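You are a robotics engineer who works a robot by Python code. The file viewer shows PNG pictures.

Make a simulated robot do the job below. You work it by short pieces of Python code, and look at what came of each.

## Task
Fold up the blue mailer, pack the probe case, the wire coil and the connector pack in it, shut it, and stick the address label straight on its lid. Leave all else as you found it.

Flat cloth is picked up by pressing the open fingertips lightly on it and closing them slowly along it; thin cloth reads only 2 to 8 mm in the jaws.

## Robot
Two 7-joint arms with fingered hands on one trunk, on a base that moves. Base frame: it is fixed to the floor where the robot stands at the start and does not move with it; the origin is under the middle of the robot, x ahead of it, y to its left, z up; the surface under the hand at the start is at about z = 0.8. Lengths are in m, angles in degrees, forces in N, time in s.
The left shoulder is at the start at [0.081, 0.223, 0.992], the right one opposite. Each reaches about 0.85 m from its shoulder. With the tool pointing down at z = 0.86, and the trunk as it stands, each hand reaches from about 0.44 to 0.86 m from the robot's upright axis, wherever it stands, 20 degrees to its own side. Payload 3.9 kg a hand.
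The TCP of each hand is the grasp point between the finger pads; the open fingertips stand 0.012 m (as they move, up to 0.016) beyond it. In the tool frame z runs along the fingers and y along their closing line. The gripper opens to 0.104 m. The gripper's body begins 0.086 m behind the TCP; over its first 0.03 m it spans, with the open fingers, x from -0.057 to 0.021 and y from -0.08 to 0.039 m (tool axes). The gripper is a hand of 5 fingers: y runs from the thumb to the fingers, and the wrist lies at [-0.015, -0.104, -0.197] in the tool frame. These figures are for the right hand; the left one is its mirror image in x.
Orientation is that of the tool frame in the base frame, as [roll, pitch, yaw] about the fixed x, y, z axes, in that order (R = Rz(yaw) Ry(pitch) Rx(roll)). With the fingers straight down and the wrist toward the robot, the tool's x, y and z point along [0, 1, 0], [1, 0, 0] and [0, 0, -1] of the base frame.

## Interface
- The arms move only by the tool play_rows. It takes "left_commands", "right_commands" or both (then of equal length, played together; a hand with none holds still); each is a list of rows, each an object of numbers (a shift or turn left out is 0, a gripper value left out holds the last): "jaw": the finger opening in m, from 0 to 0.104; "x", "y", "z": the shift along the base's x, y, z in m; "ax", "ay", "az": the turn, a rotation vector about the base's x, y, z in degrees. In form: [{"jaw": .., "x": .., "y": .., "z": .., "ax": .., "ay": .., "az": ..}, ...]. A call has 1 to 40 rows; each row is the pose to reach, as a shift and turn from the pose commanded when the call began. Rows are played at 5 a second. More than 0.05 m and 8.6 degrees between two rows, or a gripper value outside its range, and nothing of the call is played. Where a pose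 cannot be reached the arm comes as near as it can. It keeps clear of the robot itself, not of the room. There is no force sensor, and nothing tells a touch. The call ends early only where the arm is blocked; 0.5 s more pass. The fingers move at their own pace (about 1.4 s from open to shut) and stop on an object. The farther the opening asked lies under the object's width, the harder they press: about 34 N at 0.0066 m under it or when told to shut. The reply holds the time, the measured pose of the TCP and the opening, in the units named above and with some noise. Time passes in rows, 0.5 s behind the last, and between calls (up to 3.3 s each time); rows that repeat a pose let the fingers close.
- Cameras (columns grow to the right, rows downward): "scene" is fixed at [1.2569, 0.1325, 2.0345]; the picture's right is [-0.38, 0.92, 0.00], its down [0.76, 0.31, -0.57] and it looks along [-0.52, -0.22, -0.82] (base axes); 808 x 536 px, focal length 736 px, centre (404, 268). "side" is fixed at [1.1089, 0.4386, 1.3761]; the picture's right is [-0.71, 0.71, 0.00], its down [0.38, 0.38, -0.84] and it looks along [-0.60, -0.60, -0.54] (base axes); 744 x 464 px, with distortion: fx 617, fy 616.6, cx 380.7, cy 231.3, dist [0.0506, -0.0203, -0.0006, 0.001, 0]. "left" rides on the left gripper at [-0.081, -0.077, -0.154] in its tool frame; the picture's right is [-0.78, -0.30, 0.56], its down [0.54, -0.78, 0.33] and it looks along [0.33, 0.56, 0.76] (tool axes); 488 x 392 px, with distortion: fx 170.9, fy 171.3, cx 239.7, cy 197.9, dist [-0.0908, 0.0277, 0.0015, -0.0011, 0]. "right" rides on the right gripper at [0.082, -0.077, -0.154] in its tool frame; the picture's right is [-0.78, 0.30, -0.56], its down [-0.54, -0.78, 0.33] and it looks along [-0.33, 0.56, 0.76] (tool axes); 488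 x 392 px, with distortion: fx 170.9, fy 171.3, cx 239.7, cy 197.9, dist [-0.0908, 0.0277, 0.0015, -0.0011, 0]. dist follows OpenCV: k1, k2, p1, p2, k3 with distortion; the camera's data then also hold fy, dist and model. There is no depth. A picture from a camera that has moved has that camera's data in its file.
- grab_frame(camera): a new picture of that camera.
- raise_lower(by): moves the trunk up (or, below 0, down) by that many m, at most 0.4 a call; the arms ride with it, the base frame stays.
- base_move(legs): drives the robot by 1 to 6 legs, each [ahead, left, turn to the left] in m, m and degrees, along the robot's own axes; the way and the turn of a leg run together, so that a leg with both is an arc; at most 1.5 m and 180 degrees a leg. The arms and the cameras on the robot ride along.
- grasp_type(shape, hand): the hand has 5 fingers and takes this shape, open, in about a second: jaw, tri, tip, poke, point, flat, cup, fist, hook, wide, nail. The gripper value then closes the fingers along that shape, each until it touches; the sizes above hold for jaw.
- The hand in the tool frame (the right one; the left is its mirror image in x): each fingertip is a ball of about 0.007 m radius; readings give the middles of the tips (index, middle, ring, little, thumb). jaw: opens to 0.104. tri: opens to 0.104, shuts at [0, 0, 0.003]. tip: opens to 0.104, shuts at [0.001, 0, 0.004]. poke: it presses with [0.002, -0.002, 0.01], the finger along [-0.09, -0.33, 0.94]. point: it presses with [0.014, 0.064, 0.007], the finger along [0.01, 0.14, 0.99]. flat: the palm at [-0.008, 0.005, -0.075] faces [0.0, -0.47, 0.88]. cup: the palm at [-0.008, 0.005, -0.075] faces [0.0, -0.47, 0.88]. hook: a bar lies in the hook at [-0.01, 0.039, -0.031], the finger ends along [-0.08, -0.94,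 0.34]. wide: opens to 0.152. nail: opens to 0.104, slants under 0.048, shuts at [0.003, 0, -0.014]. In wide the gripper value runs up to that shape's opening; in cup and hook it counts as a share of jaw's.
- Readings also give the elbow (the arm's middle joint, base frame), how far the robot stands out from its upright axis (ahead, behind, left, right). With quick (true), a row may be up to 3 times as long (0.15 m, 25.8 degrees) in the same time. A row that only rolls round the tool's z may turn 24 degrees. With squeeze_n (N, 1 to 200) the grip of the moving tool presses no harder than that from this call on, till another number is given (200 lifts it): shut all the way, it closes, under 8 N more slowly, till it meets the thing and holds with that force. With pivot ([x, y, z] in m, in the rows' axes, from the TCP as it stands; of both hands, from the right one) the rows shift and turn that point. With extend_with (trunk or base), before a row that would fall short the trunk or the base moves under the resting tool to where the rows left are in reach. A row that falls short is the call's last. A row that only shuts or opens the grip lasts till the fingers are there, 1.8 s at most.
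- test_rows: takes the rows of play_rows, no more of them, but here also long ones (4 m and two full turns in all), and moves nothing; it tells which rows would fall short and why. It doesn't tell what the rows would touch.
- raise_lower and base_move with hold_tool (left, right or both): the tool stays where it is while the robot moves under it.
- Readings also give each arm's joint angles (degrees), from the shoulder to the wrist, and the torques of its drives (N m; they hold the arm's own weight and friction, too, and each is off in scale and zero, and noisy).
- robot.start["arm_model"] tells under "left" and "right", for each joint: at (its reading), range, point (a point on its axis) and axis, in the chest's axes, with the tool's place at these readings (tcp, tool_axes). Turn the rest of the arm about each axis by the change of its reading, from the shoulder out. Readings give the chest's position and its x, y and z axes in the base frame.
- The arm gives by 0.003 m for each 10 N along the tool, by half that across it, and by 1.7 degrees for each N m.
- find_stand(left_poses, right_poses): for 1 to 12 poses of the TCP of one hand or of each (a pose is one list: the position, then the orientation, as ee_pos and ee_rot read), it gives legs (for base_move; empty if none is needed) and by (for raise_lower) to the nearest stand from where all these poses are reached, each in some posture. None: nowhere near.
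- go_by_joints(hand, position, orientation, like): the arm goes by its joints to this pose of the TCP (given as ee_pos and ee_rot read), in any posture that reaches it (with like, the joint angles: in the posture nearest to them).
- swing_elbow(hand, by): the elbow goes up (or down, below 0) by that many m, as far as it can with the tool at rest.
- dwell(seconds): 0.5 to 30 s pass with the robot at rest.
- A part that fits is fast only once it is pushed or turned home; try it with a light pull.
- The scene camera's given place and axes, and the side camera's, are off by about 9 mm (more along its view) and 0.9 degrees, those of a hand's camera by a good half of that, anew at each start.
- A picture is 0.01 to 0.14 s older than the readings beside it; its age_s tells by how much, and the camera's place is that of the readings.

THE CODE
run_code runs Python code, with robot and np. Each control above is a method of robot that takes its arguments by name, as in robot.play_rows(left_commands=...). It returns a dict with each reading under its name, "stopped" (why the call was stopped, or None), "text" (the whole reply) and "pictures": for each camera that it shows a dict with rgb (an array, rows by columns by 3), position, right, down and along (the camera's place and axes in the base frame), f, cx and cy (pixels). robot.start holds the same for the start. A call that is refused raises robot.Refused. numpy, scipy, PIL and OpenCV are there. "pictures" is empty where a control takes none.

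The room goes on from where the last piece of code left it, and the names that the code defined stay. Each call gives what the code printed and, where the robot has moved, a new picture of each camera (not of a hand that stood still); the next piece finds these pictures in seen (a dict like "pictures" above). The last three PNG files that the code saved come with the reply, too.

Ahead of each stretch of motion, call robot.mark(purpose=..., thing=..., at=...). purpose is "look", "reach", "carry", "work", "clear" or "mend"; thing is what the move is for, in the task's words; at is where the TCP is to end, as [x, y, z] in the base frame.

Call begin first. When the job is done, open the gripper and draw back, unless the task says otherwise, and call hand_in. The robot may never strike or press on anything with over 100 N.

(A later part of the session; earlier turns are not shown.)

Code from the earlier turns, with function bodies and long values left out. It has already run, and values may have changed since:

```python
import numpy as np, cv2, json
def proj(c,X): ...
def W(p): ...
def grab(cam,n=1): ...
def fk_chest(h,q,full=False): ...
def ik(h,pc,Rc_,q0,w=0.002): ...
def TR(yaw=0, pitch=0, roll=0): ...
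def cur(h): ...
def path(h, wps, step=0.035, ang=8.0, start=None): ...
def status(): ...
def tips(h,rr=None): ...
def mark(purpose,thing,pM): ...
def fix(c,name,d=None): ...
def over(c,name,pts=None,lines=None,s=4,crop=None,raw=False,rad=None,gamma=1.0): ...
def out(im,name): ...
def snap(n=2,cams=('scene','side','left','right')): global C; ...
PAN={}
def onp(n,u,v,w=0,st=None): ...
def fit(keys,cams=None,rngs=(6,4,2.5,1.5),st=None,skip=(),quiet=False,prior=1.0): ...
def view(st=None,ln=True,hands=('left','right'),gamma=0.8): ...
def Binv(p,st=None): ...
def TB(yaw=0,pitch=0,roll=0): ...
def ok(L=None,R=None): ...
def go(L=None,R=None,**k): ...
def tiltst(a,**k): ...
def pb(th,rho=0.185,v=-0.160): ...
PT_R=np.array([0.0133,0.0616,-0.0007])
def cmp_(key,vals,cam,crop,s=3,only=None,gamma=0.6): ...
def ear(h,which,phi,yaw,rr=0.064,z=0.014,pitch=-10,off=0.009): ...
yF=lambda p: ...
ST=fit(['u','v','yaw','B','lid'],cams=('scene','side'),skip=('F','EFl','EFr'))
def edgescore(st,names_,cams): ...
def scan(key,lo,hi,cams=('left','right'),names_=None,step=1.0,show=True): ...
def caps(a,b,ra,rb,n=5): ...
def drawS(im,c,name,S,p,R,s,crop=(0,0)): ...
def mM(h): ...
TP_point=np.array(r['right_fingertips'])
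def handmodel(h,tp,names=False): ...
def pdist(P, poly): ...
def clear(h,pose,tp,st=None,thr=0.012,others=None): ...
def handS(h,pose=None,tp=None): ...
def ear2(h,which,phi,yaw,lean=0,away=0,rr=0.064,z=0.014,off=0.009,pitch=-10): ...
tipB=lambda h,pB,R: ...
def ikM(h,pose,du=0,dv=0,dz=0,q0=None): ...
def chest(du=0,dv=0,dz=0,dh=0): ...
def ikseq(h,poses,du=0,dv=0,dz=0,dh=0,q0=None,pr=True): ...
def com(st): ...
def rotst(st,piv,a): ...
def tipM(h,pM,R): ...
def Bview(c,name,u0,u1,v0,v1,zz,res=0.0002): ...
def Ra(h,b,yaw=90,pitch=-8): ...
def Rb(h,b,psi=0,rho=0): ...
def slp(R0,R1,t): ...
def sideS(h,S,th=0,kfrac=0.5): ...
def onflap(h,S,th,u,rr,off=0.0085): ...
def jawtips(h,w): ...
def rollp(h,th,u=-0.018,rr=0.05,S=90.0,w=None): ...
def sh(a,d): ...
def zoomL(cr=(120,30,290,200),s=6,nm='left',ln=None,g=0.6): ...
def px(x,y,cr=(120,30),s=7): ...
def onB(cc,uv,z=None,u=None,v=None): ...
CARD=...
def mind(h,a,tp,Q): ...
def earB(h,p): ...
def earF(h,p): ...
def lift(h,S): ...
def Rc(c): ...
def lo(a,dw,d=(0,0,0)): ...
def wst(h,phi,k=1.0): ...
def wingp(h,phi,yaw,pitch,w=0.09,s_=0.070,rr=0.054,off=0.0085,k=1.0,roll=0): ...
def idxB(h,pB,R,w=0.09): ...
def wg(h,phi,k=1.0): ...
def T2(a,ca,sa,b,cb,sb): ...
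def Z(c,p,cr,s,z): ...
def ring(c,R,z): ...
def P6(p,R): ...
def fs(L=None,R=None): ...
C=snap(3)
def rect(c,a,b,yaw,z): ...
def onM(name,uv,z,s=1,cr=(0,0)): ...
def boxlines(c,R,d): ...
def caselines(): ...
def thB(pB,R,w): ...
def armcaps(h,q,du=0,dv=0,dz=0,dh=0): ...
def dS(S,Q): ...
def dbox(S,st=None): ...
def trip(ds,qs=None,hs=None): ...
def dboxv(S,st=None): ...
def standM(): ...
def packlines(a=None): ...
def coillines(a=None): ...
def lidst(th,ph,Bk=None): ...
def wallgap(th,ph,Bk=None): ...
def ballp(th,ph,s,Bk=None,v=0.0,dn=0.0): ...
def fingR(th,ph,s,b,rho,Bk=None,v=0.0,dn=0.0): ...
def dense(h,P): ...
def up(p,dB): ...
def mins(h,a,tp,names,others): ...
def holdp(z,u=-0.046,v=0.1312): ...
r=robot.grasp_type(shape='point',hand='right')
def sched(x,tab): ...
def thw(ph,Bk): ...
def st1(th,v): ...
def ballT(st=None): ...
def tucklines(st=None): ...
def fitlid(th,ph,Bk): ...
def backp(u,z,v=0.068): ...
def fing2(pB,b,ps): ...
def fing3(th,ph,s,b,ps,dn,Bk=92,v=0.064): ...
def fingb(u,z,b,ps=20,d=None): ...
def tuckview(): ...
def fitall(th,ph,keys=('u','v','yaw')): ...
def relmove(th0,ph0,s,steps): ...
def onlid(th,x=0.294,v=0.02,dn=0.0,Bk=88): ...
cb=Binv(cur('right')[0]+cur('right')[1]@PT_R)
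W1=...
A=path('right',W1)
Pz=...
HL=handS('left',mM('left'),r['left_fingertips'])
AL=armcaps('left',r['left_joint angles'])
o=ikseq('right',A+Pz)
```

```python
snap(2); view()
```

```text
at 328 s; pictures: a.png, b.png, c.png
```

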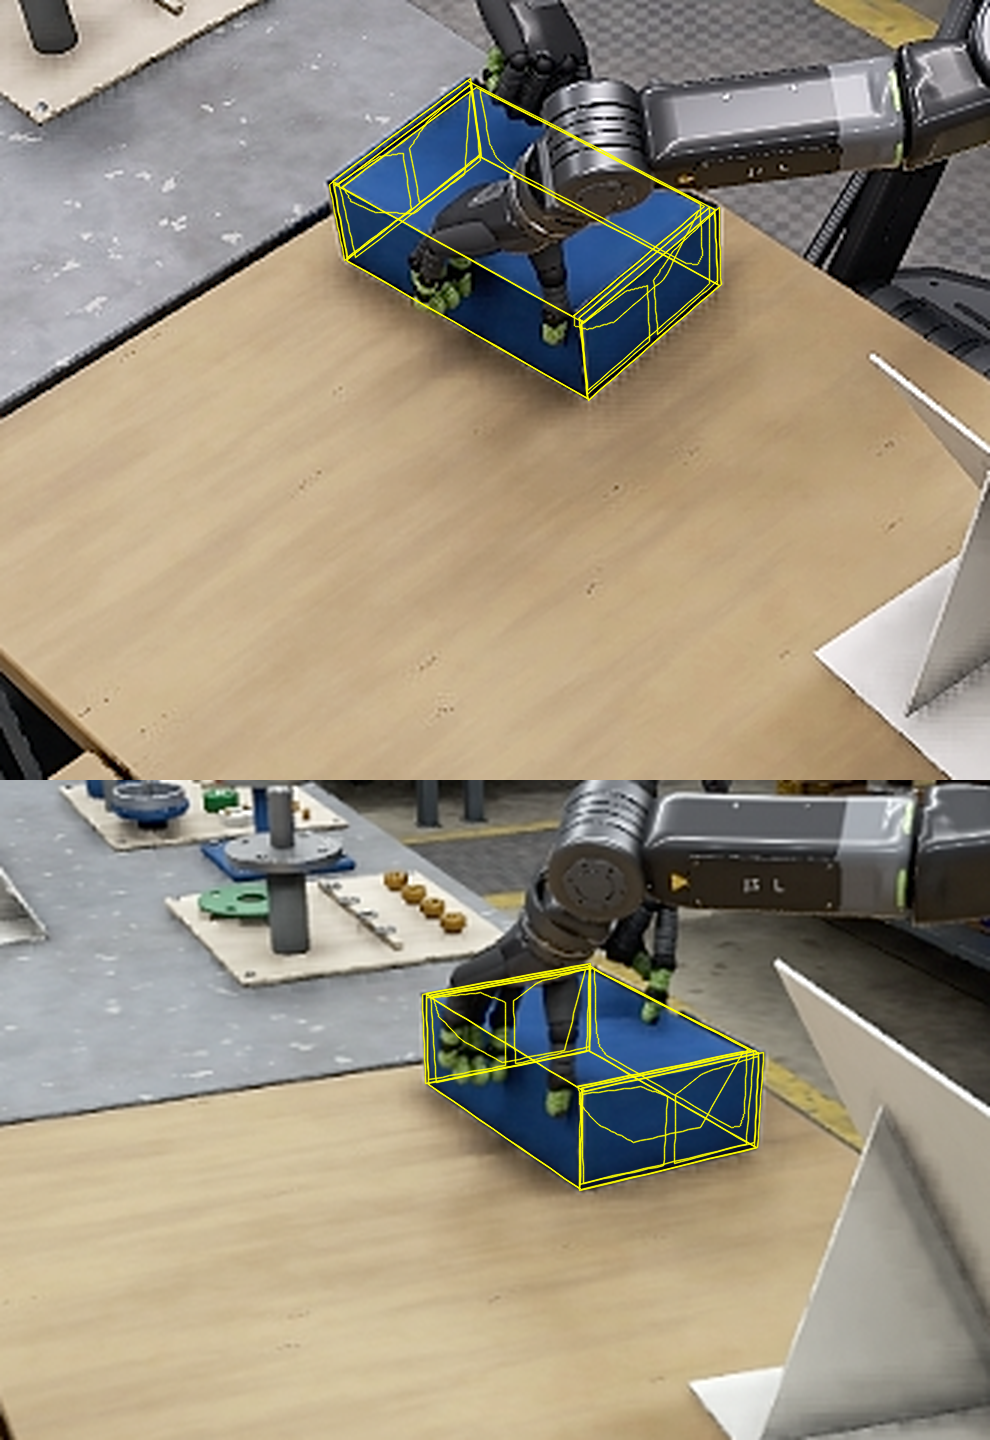

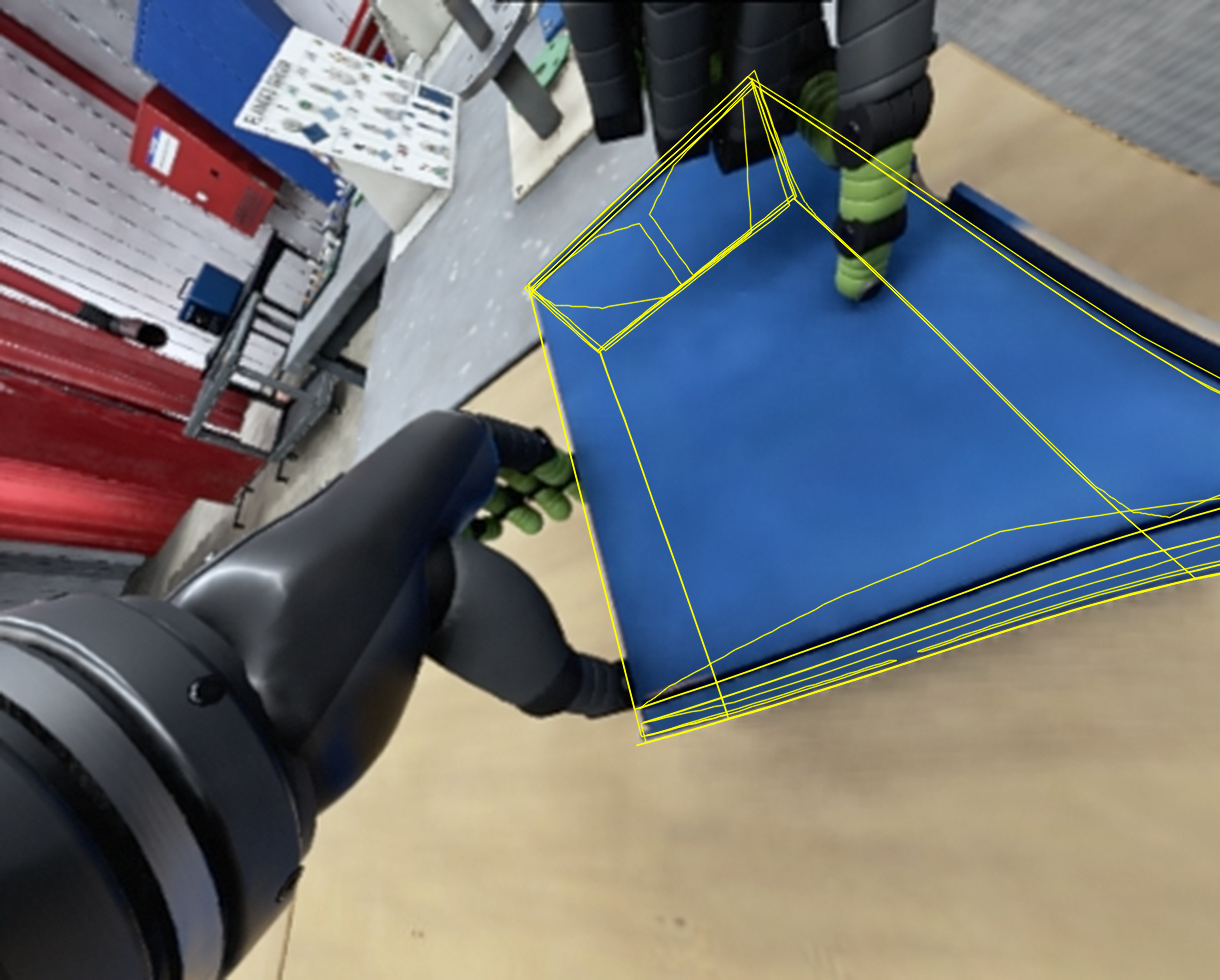

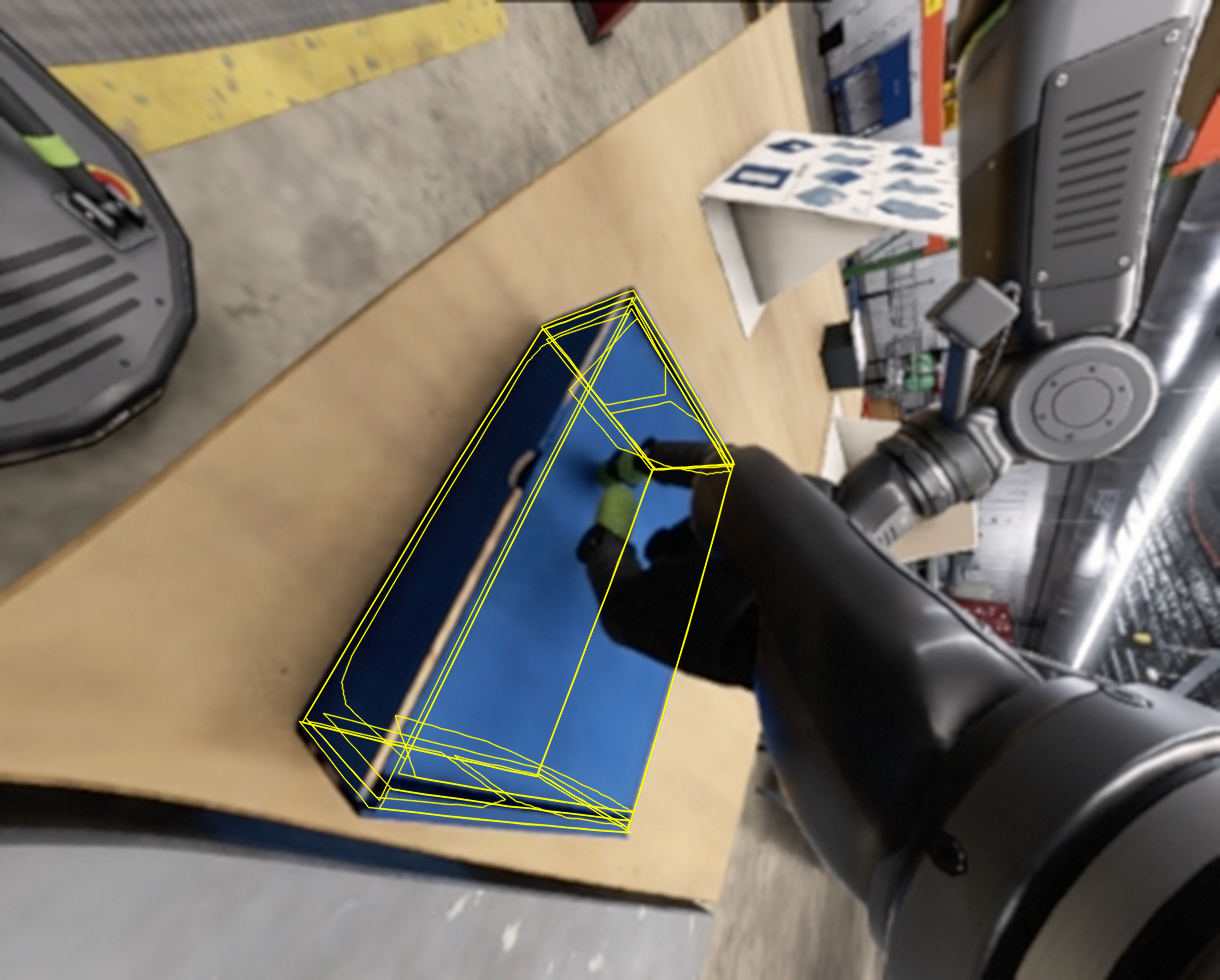

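```python
print([ (j['range']) for j in robot.start['arm_model']['left']['joints']] if 'joints' in robot.start['arm_model']['left'] else robot.start['arm_model']['left'])
c=grab('scene',8)
LC=np.array([0.38075,0.77805,0.0743])
uv=proj(fix(c,'scene'),W(LC))[0]; print(uv)
x,y=uv.round().astype(int)
out(over(c,'scene',s=7,crop=(x-80,max(y-70,0),min(x+80,808),min(y+60,536)),gamma=0.8),'a.png')
out(over(c,'scene',s=1.6),'b.png')
print(r['text'][:2500])
```

```text
{'at': [94.24, 55.54, -32.95, 122.65, 75.94, -115.29, 51.18], 'range': [[-66.0, 170.0], [-23.0, 147.0], [-147.0, 147.0], [2.0, 144.0], [-164.0, 164.0], [-115.0, 115.0], [-172.0, 172.0]], 'point': [[0.0373, 0.1527, 0.0003], [0.0373, 0.2222, 0.0003], [0.0927, 0.3033, 0.0047], [0.2297, 0.4862, 0.0322], [0.2451, 0.4286, 0.1109], [0.2488, 0.2837, 0.2568], [0.2919, 0.2838, 0.2227]], 'axis': [[0.0002, -1.0, -0.0008], [-0.0766, -0.0008, 0.9971], [-0.564, -0.8246, -0.044], [0.7316, -0.4743, -0.4897], [-0.0182, 0.7045, -0.7095], [-0.4833, -0.6274, -0.6106], [-0.7836, -0.001, 0.6212]], 'slides': [False, False, False, False, False, False, False], 'tcp': [0.3996, 0.2689, 0.0923], 'tool_axes': [[-0.0011, 1.0, 0.0001], [0.9677, 0.0011, 0.252], [0.252, 0.0004, -0.9677]]}
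[479.9013 419.2438]
time: 327.6
left_ee_pos: [0.165, -0.5468, 0.8638]
left_ee_rot: [179.9, -3.4, -10.4]
left_grip_width: 0.0727
left_shape: jaw
left_fingertips: [[-0.0062, 0.0452, 0.0034], [0.0109, 0.0451, 0.0045], [0.0284, 0.0451, 0.0001], [0.0422, 0.0445, -0.0132], [0.0006, -0.0449, 0.0028]]
left_joint angles: [66.1, 25.7, -68.4, 67.2, 89.6, -60.1, -50.7]
left_joint torques: [13.82, 0.11, 5.84, 2.73, 0.56, 0.4, 0.08]
left_elbow: [-0.0283, -0.187, 1.086]
right_ee_pos: [0.0117, -0.612, 0.8978]
right_ee_rot: [-172.5, 21.7, 163.8]
right_grip_width: 0.0
right_shape: point
right_fingertips: [[0.0148, 0.0623, 0.0014], [-0.0103, -0.008, -0.0569], [-0.0248, -0.0088, -0.0628], [-0.0366, -0.0091, -0.067], [0.0171, 0.0304, -0.027]]
right_joint angles: [83.8, 36.5, -99.8, 110.0, 65.7, -43.7, -19.1]
right_joint torques: [16.04, -1.09, 7.44, 2.09, 0.38, 0.59, -0.12]
right_elbow: [-0.2979, -0.8824, 1.1719]
right joints allow a turn about the tool's z of: [150.0, -170.0]
trunk travel left (down, up): [-0.321, 0.07]
robot x, y, heading: [-0.4239, -0.4061, -20.5]
stands out: [0.661, 0.331, 0.427, 0.469]
chest position: [-0.405, -0.4116, 1.2121]
chest axes: [[0.9332, -0.355, -0.0552], [0.3556, 0.9347, -0.0004], [0.0517, -0.0192, 0.9985]]
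at 328 s; pictures: a.png, b.png
```

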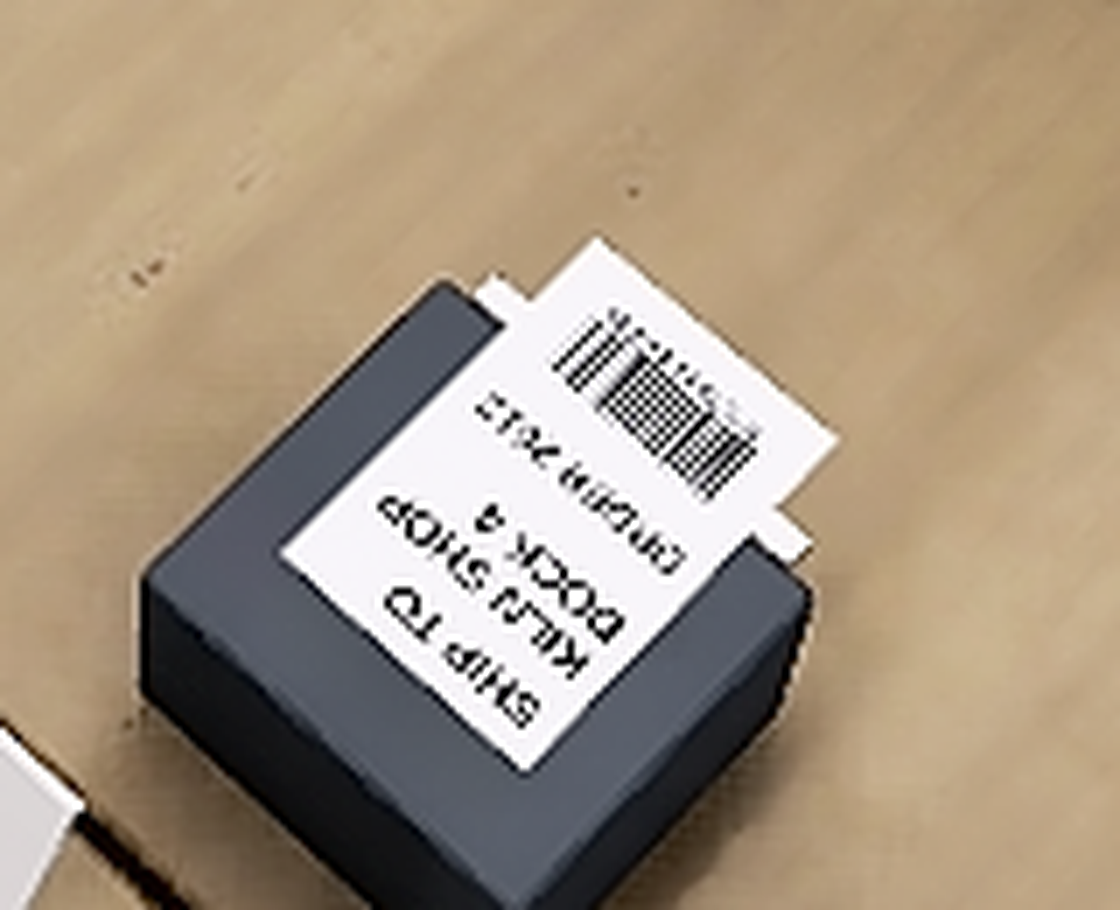

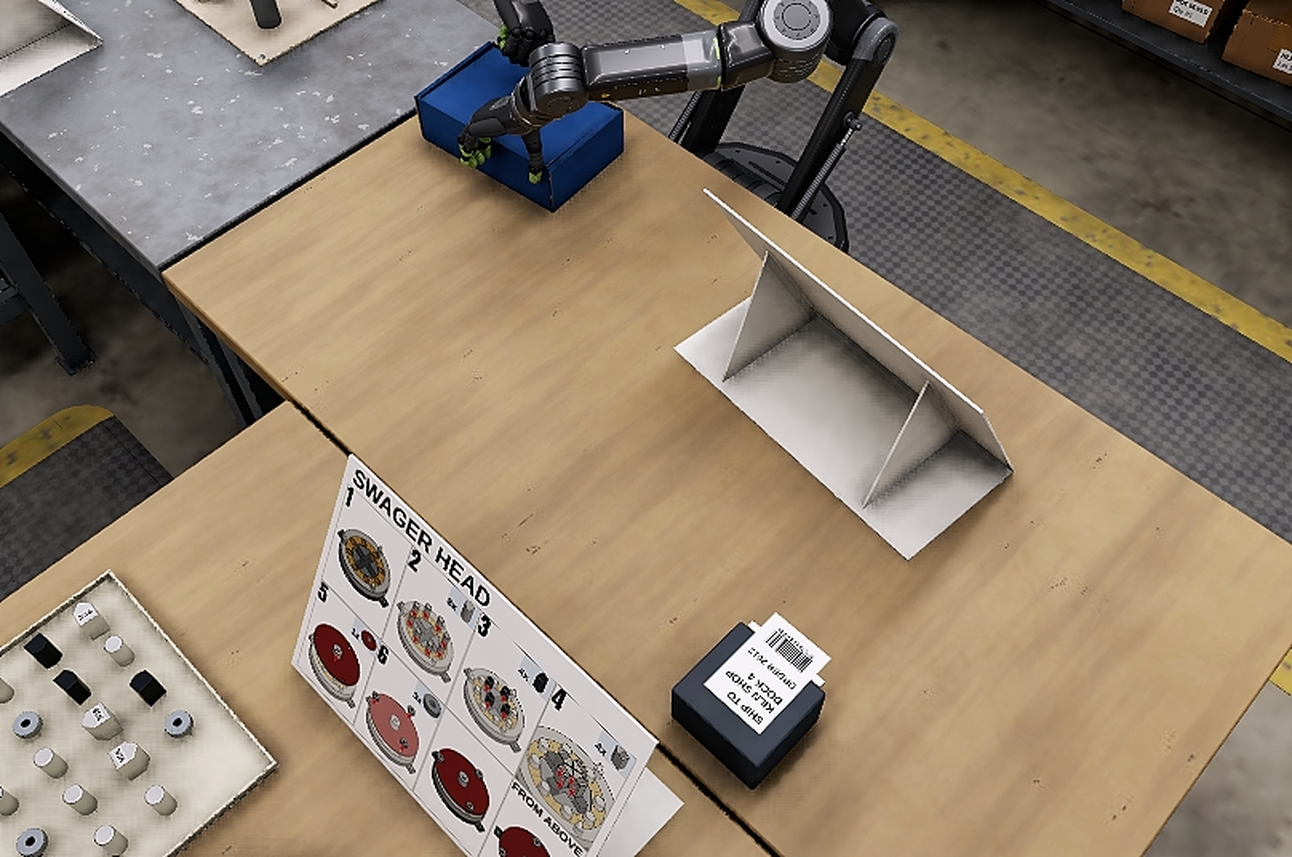

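```python
s0=standM()[0]; print(s0, chest()[0])
print(CARD[:,:3].min(0),CARD[:,:3].max(0),CARD[:,3].max(),len(CARD))
def iks(h,pose,du,dv,dz,dh,seeds):
    c,Cc=chest(du,dv,dz,dh); o=[]
    for q0 in seeds:
        q,e,a=ik(h,Cc.T@(pose[0]-c),Cc.T@pose[1],np.array(q0,float))
        if e<0.002 and a<1: o.append(q)
    return o
seeds=[[30,30,-30,90,90,30,0],[30,30,-30,90,0,30,0],[60,30,-60,90,90,-40,-50],[40,50,-50,100,20,-40,0],[20,20,-10,90,-20,-40,20]]
for p_,r_ in [(55,-35),(52,-45),(57,-30)]:
    Rg=TR(0,p_,r_); pg=np.array([0.3345,0.79,0.0743])
    S=handS('left',(pg,Rg),jawtips('left',0.02))
    wr=pg+Rg@[0.015,-0.104,-0.197]
    print('p,r',p_,r_,'wrist',wr.round(3),'hand card %.3f table %.3f'%(dS(S,CARD),(S[:,2]-S[:,3]).min()+0.0025))
    for su,sv,dz in [(-0.40,0.70,-0.1),(-0.40,0.70,0),(-0.33,0.7,-0.1),(-0.40,0.8,-0.1),(-0.33,0.62,0)]:
        du,dv=su-s0[0],sv-s0[1]
        for q in iks('left',(pg,Rg),du,dv,dz,0,seeds):
            A=armcaps('left',q,du,dv,dz); c,Cc=chest(du,dv,dz); el=fk_chest('left',q,True)[2][3]@Cc.T+c
            print('   ',su,sv,dz,q.round().astype(int).tolist(),'elb',el.round(2),'card %.3f'%dS(A,CARD))
```

```text
[-0.5486 -0.0775] [-0.529  -0.0757  0.4091]
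[-0.097   0.3782  0.    ] [0.0894 0.81   0.2628] 0.003 1575
p,r 55 -35 wrist [0.15  0.915 0.077] hand card 0.109 table 0.037
    -0.4 0.7 -0.1 [52, 27, -58, 68, 72, 13, 1] elb [-0.11  1.06  0.12] card 0.117
    -0.4 0.7 -0.1 [45, 22, -43, 68, 27, 6, 34] elb [-0.13  1.04  0.09] card 0.111
    -0.4 0.7 -0.1 [54, 28, -64, 68, 79, 16, -3] elb [-0.11  1.07  0.13] card 0.119
    -0.4 0.7 -0.1 [46, 23, -46, 68, 39, 7, 24] elb [-0.13  1.04  0.09] card 0.112
    -0.4 0.7 -0.1 [44, 20, -40, 68, 4, 6, 54] elb [-0.13  1.03  0.08] card 0.109
    -0.4 0.7 0 [52, 20, -72, 46, 57, 31, 22] elb [-0.1   1.02  0.21] card 0.103
    -0.4 0.7 0 [43, 14, -44, 46, 15, 24, 41] elb [-0.13  0.99  0.17] card 0.094
    -0.4 0.7 0 [56, 21, -80, 46, 67, 33, 19] elb [-0.1   1.02  0.22] card 0.104
    -0.4 0.7 0 [46, 17, -53, 46, 30, 25, 33] elb [-0.12  1.01  0.18] card 0.099
    -0.4 0.7 0 [40, 10, -31, 46, -10, 24, 55] elb [-0.14  0.98  0.16] card 0.086
    -0.33 0.7 -0.1 [42, 35, -56, 87, 106, 15, -37] elb [-0.09  1.1   0.1 ] card 0.127
    -0.33 0.7 -0.1 [30, 23, -32, 87, 27, -3, 26] elb [-0.12  1.05  0.04] card 0.117
    -0.33 0.7 -0.1 [37, 31, -46, 87, 109, 9, -46] elb [-0.1   1.08  0.08] card 0.125
    -0.33 0.7 -0.1 [30, 23, -31, 87, 36, -3, 16] elb [-0.12  1.04  0.04] card 0.117
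    -0.33 0.7 -0.1 [31, 24, -33, 87, 8, -2, 45] elb [-0.12  1.05  0.05] card 0.118
    -0.4 0.8 -0.1 [45, 8, -41, 64, 76, 4, -25] elb [-0.12  1.06  0.07] card 0.120
    -0.4 0.8 -0.1 [43, 6, -35, 64, 22, 1, 23] elb [-0.12  1.05  0.07] card 0.116
    -0.4 0.8 -0.1 [48, 11, -48, 64, 88, 9, -31] elb [-0.11  1.08  0.09] card 0.124
    -0.4 0.8 -0.1 [43, 6, -35, 64, 33, 2, 12] elb [-0.12  1.05  0.07] card 0.116
    -0.4 0.8 -0.1 [43, 5, -34, 64, 1, 1, 43] elb [-0.12  1.05  0.07] card 0.115
    -0.33 0.62 0 [42, 38, -66, 69, 59, 29, 17] elb [-0.1   1.03  0.2 ] card 0.107
    -0.33 0.62 0 [31, 31, -42, 69, 22, 21, 39] elb [-0.13  1.    0.16] card 0.098
    -0.33 0.62 0 [47, 39, -75, 69, 68, 33, 14] elb [-0.09  1.04  0.22] card 0.109
    -0.33 0.62 0 [34, 33, -48, 69, 34, 23, 31] elb [-0.12  1.01  0.17] card 0.101
    -0.33 0.62 0 [27, 26, -31, 69, -4, 20, 57] elb [-0.14  0.98  0.14] card 0.088
p,r 52 -45 wrist [0.169 0.94  0.072] hand card 0.117 table 0.032
    -0.4 0.7 -0.1 [63, 29, -79, 60, 59, 24, 36] elb [-0.09  1.07  0.16] card 0.142
    -0.4 0.7 -0.1 [53, 26, -58, 60, 23, 17, 57] elb [-0.11  1.05  0.12] card 0.139
    -0.4 0.7 -0.1 [41, 11, -18, 60, 116, -26, -68] elb [-0.13  0.98  0.06] card 0.105
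    -0.4 0.7 -0.1 [56, 27, -63, 60, 35, 19, 49] elb [-0.1   1.06  0.13] card 0.140
    -0.4 0.7 -0.1 [49, 23, -48, 60, -1, 16, 74] elb [-0.11  1.04  0.11] card 0.134
    -0.4 0.7 0 [58, 17, -83, 34, 48, 40, 48] elb [-0.08  1.    0.23] card 0.116
    -0.4 0.7 0 [50, 14, -50, 34, 7, 36, 62] elb [-0.1   0.99  0.2 ] card 0.109
    -0.4 0.7 0 [44, 3, -7, 34, 129, -41, -98] elb [-0.12  0.94  0.17] card 0.083
    -0.4 0.7 0 [52, 16, -63, 34, 23, 37, 56] elb [-0.1   1.    0.21] card 0.113
    -0.4 0.7 0 [46, 10, -34, 34, -16, 36, 70] elb [-0.11  0.97  0.18] card 0.102
    -0.33 0.7 -0.1 [49, 37, -63, 82, 69, 16, 14] elb [-0.08  1.11  0.12] card 0.155
    -0.33 0.7 -0.1 [40, 32, -48, 82, 32, 8, 42] elb [-0.09  1.09  0.09] card 0.151
    -0.33 0.7 -0.1 [30, 19, -23, 82, 109, -16, -53] elb [-0.12  1.03  0.04] card 0.131
    -0.33 0.7 -0.1 [42, 34, -51, 82, 42, 9, 33] elb [-0.09  1.09  0.1 ] card 0.152
    -0.33 0.7 -0.1 [38, 31, -44, 82, 8, 7, 62] elb [-0.1   1.08  0.08] card 0.149
    -0.4 0.8 -0.1 [59, 17, -70, 57, 66, 18, 18] elb [-0.08  1.11  0.14] card 0.154
    -0.4 0.8 -0.1 [52, 13, -52, 57, 26, 11, 44] elb [-0.1   1.09  0.1 ] card 0.149
    -0.4 0.8 -0.1 [62, 18, -76, 57, 74, 20, 15] elb [-0.07  1.11  0.15] card 0.155
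    -0.4 0.8 -0.1 [53, 14, -56, 57, 38, 12, 35] elb [-0.09  1.09  0.11] card 0.150
    -0.4 0.8 -0.1 [49, 11, -45, 57, 1, 10, 62] elb [-0.1   1.07  0.09] card 0.146
    -0.33 0.62 0 [50, 38, -77, 60, 50, 38, 41] elb [-0.08  1.03  0.22] card 0.127
    -0.33 0.62 0 [38, 33, -51, 60, 16, 31, 58] elb [-0.1   1.01  0.18] card 0.118
    -0.33 0.62 0 [27, 14, -6, 60, 125, -40, -83] elb [-0.13  0.92  0.12] card 0.072
    -0.33 0.62 0 [42, 35, -60, 60, 29, 33, 51] elb [-0.09  1.02  0.2 ] card 0.123
    -0.33 0.62 0 [33, 28, -36, 60, -7, 31, 72] elb [-0.12  0.99  0.16] card 0.110
p,r 57 -30 wrist [0.141 0.901 0.076] hand card 0.110 table 0.036
    -0.4 0.7 -0.1 [44, 21, -43, 70, 77, 7, -21] elb [-0.13  1.03  0.08] card 0.099
    -0.4 0.7 -0.1 [40, 17, -34, 70, 24, 2, 25] elb [-0.14  1.01  0.07] card 0.094
    -0.4 0.7 -0.1 [46, 24, -49, 70, 86, 11, -25] elb [-0.13  1.04  0.09] card 0.102
    -0.4 0.7 -0.1 [41, 17, -35, 70, 35, 3, 14] elb [-0.14  1.01  0.07] card 0.094
    -0.4 0.7 -0.1 [40, 16, -33, 70, 2, 2, 45] elb [-0.14  1.01  0.06] card 0.093
    -0.4 0.7 0 [49, 19, -65, 50, 61, 28, 8] elb [-0.11  1.02  0.19] card 0.091
    -0.4 0.7 0 [40, 12, -38, 50, 16, 21, 31] elb [-0.14  0.98  0.16] card 0.081
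    -0.4 0.7 0 [52, 20, -73, 50, 70, 31, 6] elb [-0.11  1.02  0.21] card 0.092
    -0.4 0.7 0 [42, 15, -46, 50, 32, 22, 22] elb [-0.13  1.    0.17] card 0.085
    -0.4 0.7 0 [37, 8, -26, 50, -9, 21, 46] elb [-0.15  0.96  0.15] card 0.072
    -0.33 0.7 -0.1 [44, 35, -59, 89, 115, 22, -48] elb [-0.09  1.1   0.1 ] card 0.114
    -0.33 0.7 -0.1 [26, 18, -26, 89, 20, -6, 21] elb [-0.14  1.02  0.03] card 0.098
    -0.33 0.7 -0.1 [38, 32, -51, 89, 116, 17, -55] elb [-0.1   1.09  0.08] card 0.113
    -0.33 0.7 -0.1 [26, 17, -25, 89, 28, -6, 13] elb [-0.14  1.01  0.02] card 0.097
    -0.33 0.7 -0.1 [27, 19, -28, 89, 4, -5, 39] elb [-0.13  1.02  0.03] card 0.100
    -0.4 0.8 -0.1 [49, 12, -54, 65, 105, 17, -48] elb [-0.1   1.08  0.09] card 0.111
    -0.4 0.8 -0.1 [39, 0, -27, 65, 16, -1, 16] elb [-0.14  1.02  0.05] card 0.097
    -0.4 0.8 -0.1 [45, 8, -44, 65, 101, 10, -53] elb [-0.12  1.06  0.07] card 0.108
    -0.4 0.8 -0.1 [39, 0, -27, 65, 25, -1, 6] elb [-0.14  1.02  0.05] card 0.096
    -0.4 0.8 -0.1 [39, 0, -27, 65, -4, -1, 36] elb [-0.14  1.02  0.05] card 0.097
    -0.33 0.62 0 [38, 36, -59, 71, 63, 27, 5] elb [-0.11  1.03  0.19] card 0.093
    -0.33 0.62 0 [27, 28, -35, 71, 22, 18, 30] elb [-0.14  0.99  0.14] card 0.083
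    -0.33 0.62 0 [42, 38, -67, 71, 72, 31, 1] elb [-0.1   1.03  0.2 ] card 0.096
    -0.33 0.62 0 [29, 30, -41, 71, 35, 20, 21] elb [-0.14  1.    0.15] card 0.086
    -0.33 0.62 0 [24, 23, -26, 71, -4, 17, 49] elb [-0.15  0.97  0.13] card 0.073
at 328 s; pictures: none, as the robot has not moved
```

```python
pL,RL,wL=cur('left'); pR,RR,_=cur('right')
Lp=path('left',[(up(pL,[0.010,0,0.008]),RL,wL,-1),(up(pL,[0.014,0.003,0.05]),RL,0.07,-2),(up(pL,[0.0,0.03,0.105]),TB(-76,8,0),0.06,-2)])
Rp=path('right',[(up(pR,[0,0,0.008]),RR,np.nan,-2),(up(pR,[-0.005,-0.005,0.045]),RR,np.nan,-3)])
for a in Lp: print(np.round(a[0],3),clear('left',a,jawtips('left',a[2]),thr=0.03))
print(ok(Lp,Rp))
mark('clear','blue mailer',Lp[-1][0])
go(Lp,Rp)
snap(3); view(ln=False)
```

```text
[0.061 0.008 0.069] ['B:t2 6', 'lid:t2 7', 'EBl:t2 16', 'Sl:t2 15', 'Kl:t2 12', 'Il:t2 13', 'Wl:t2 12']
[0.063 0.009 0.09 ] ['B:tT 13', 'lid:tT 14', 'EBl:tT 23', 'Sl:tT 21', 'Kl:tT 19', 'Il:tT 19', 'Wl:tT 19']
[0.065 0.011 0.111] ['B:iT 27', 'lid:iT 27']
[0.056 0.024 0.139] []
[0.048 0.036 0.166] []
True
t 329.1 stopped: None
left M [0.0468, 0.0333, 0.1679] err mm [-1.0, -3.1, 1.8] deg [-0.2, 0.0, -0.3] w 0.0616 jaw q [70, 36, -62, 79, 95, -62, -37] tau [14.05, 0.54, 6.52, 2.04, 0.64, 0.57, -0.05] elb [-0.28, 0.33, 0.31]
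right M [-0.074, -0.117, 0.1409] err mm [-2.4, 0.4, 0.9] deg [0.4, 0.2, -0.0] w 0.0 point q [89, 39, -97, 114, 71, -48, -20] tau [14.96, -0.79, 7.09, 1.76, 0.34, 0.76, -0.03] elb [-0.26, -0.49, 0.39]
at 329 s; pictures: scene, right, left, side, a.png, b.png, c.png
```

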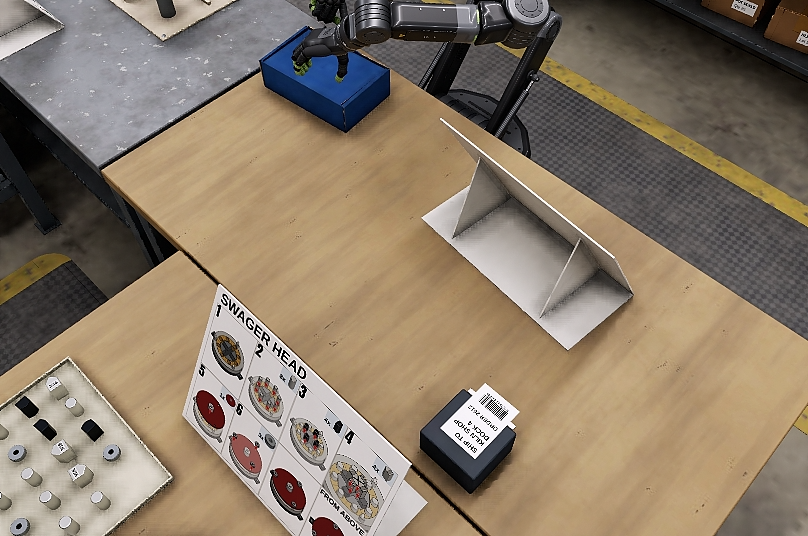

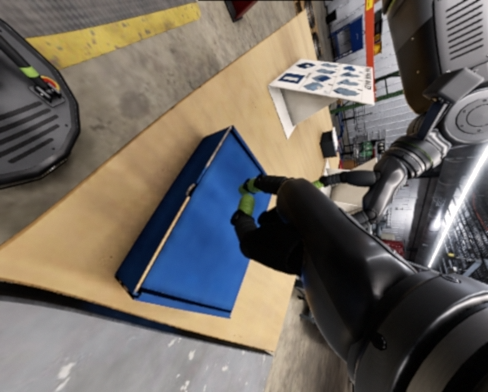

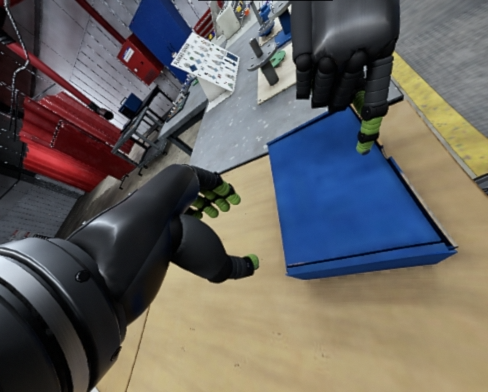

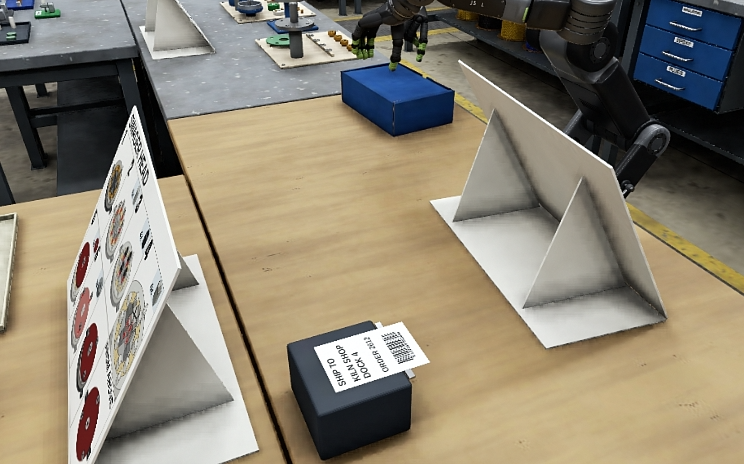

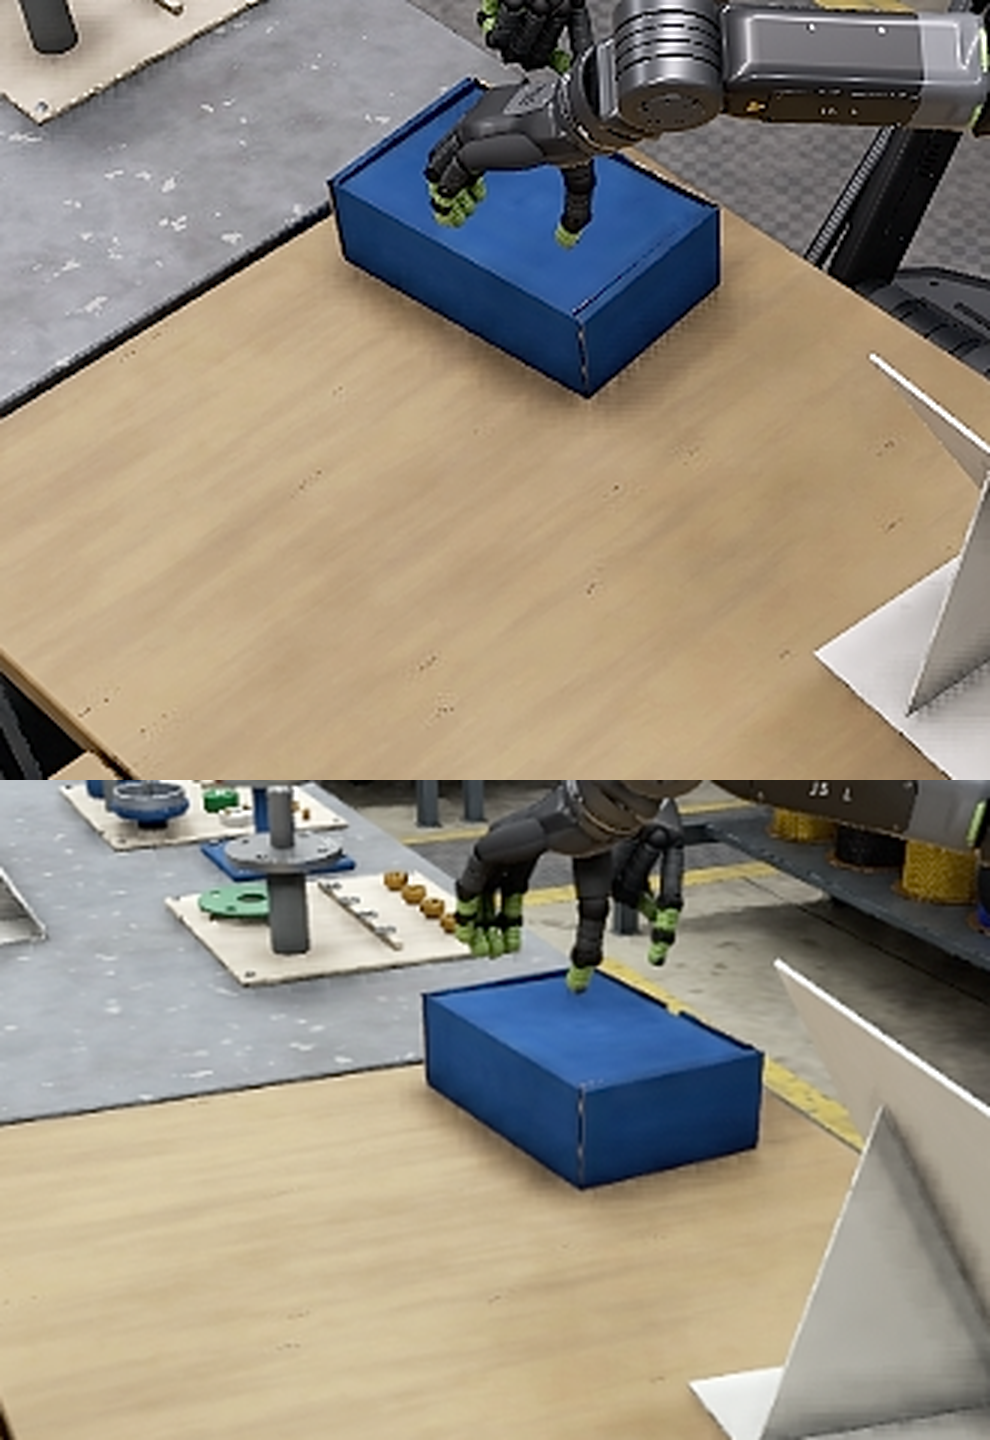

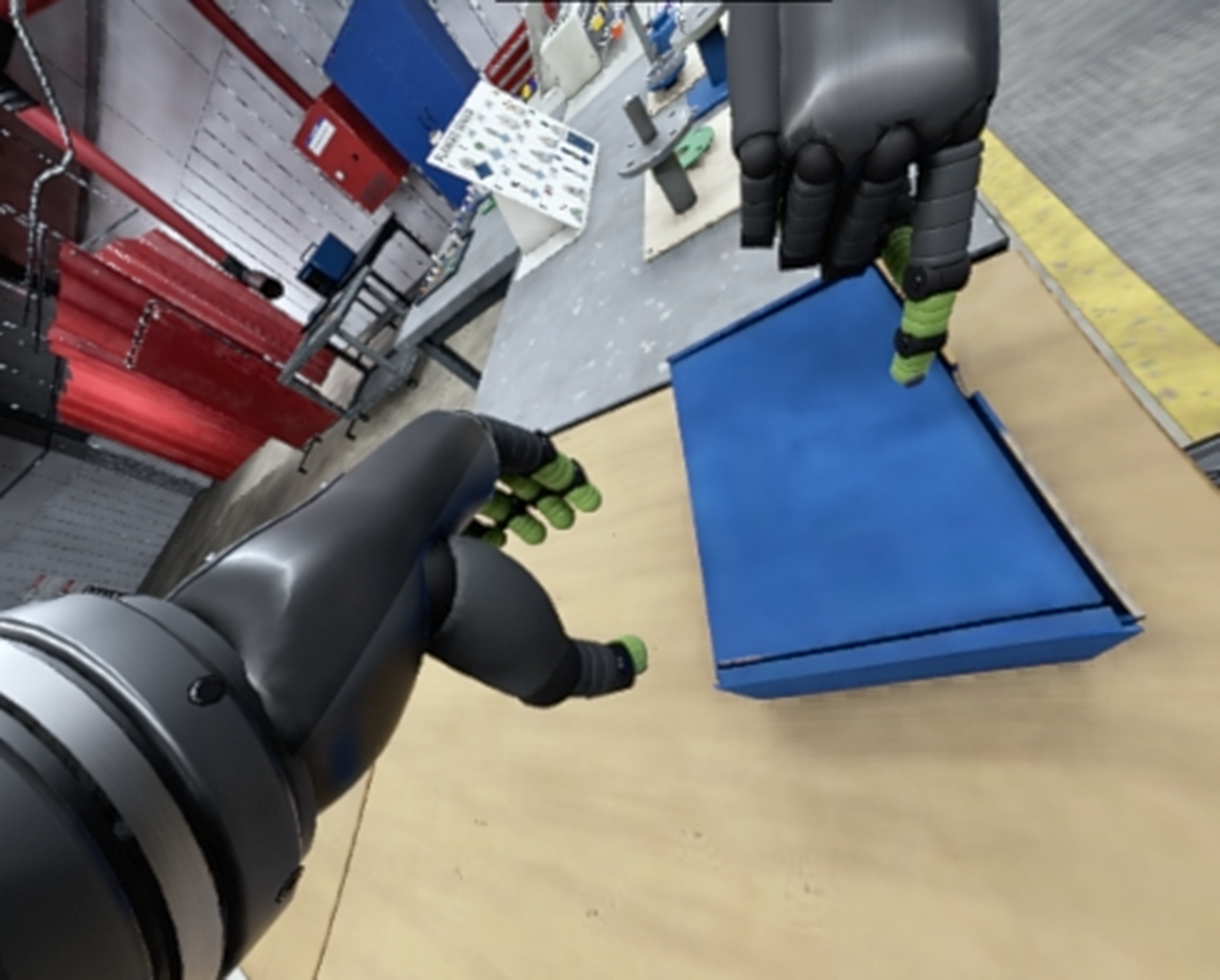

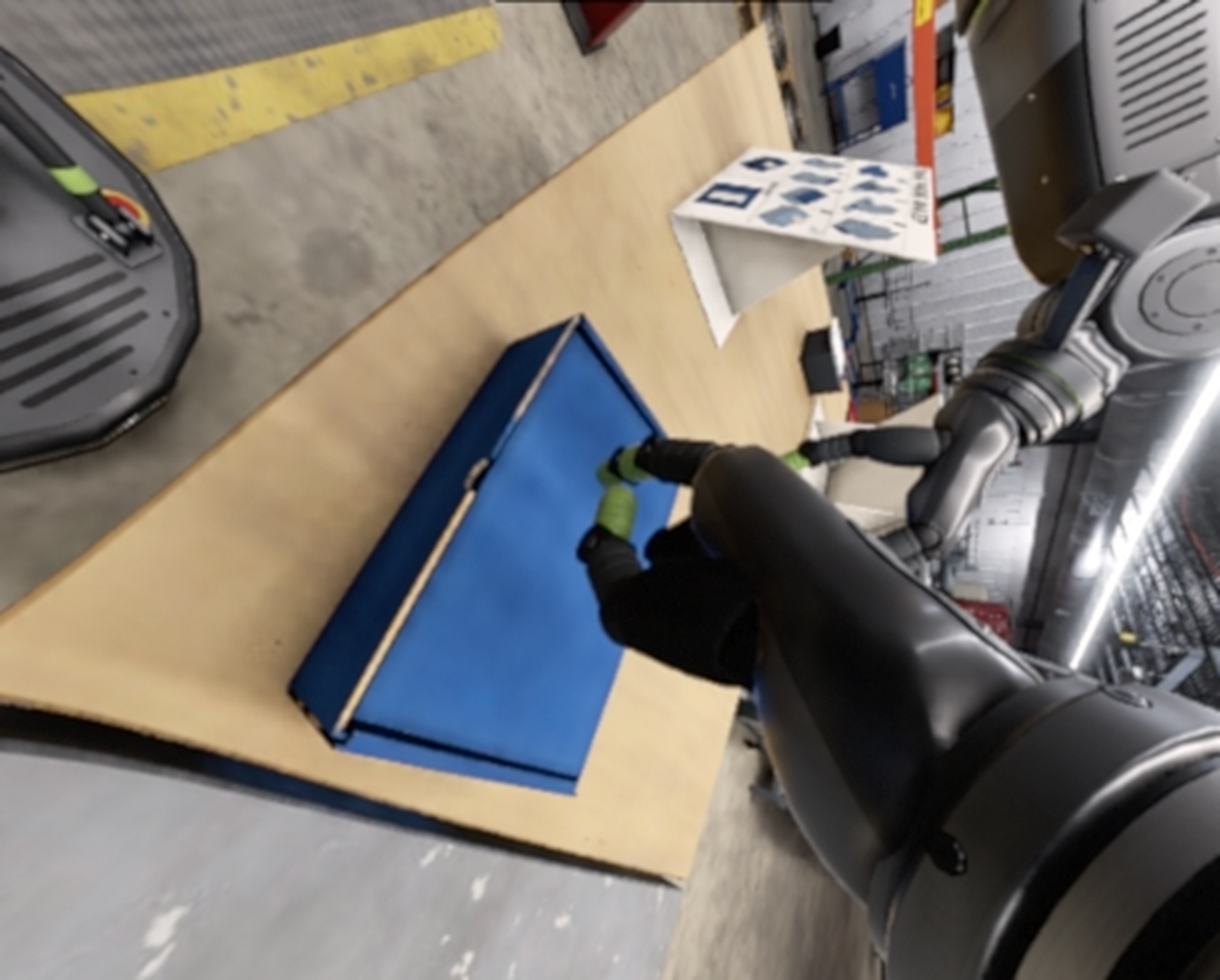

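```python
st=fit(['u','v','yaw'],cams=('scene','side'),skip=('T',))
st2=fit(['u','v','yaw','F'],skip=('T',))
ST.update({k:st[k] for k in('u','v','yaw')})
print(PAN['lid'][3].round(4).tolist())
def lidline(th):
    s=lidst(th,88); return np.array([onp('lid',x,v,-0.0015,s) for x,v in [(0.1615,0.12),(0.3195,0.12),(0.3195,-0.12),(0.1615,-0.12),(0.1615,0.12)]])
print(np.round([Binv(p) for p in lidline(0)],4))
ims=[]
for k,cr,s in [('left',(330,130,488,290),6),('right',(110,110,290,330),4.36)]:
    ims.append(over(C[k],k,s=s,crop=cr,gamma=0.7))
out(ims[0],'a.png'); out(ims[1],'b.png')
out(over(C['side'],'side',s=9,crop=(335,55,465,140),gamma=0.7),'c.png')
```

```text
{'u': -0.0333, 'v': -0.068, 'yaw': 6.4} [('scene', 221, 0.35), ('side', 239, 0.26)]
{'u': -0.0338, 'v': -0.0689, 'yaw': 6.33, 'F': (90.9, 78)} [('scene', 222, 0.27), ('side', 247, 0.39), ('left', 149, 0.71), ('right', 120, 0.32)]
[[0.16, 0.12, 0.0], [0.318, 0.12, 0.0], [0.318, -0.12, 0.0], [0.16, -0.12, 0.0]]
[[ 0.0786  0.12    0.08  ]
 [-0.0794  0.12    0.08  ]
 [-0.0794 -0.12    0.08  ]
 [ 0.0786 -0.12    0.08  ]
 [ 0.0786  0.12    0.08  ]]
at 329 s; pictures: a.png, b.png, c.png
```

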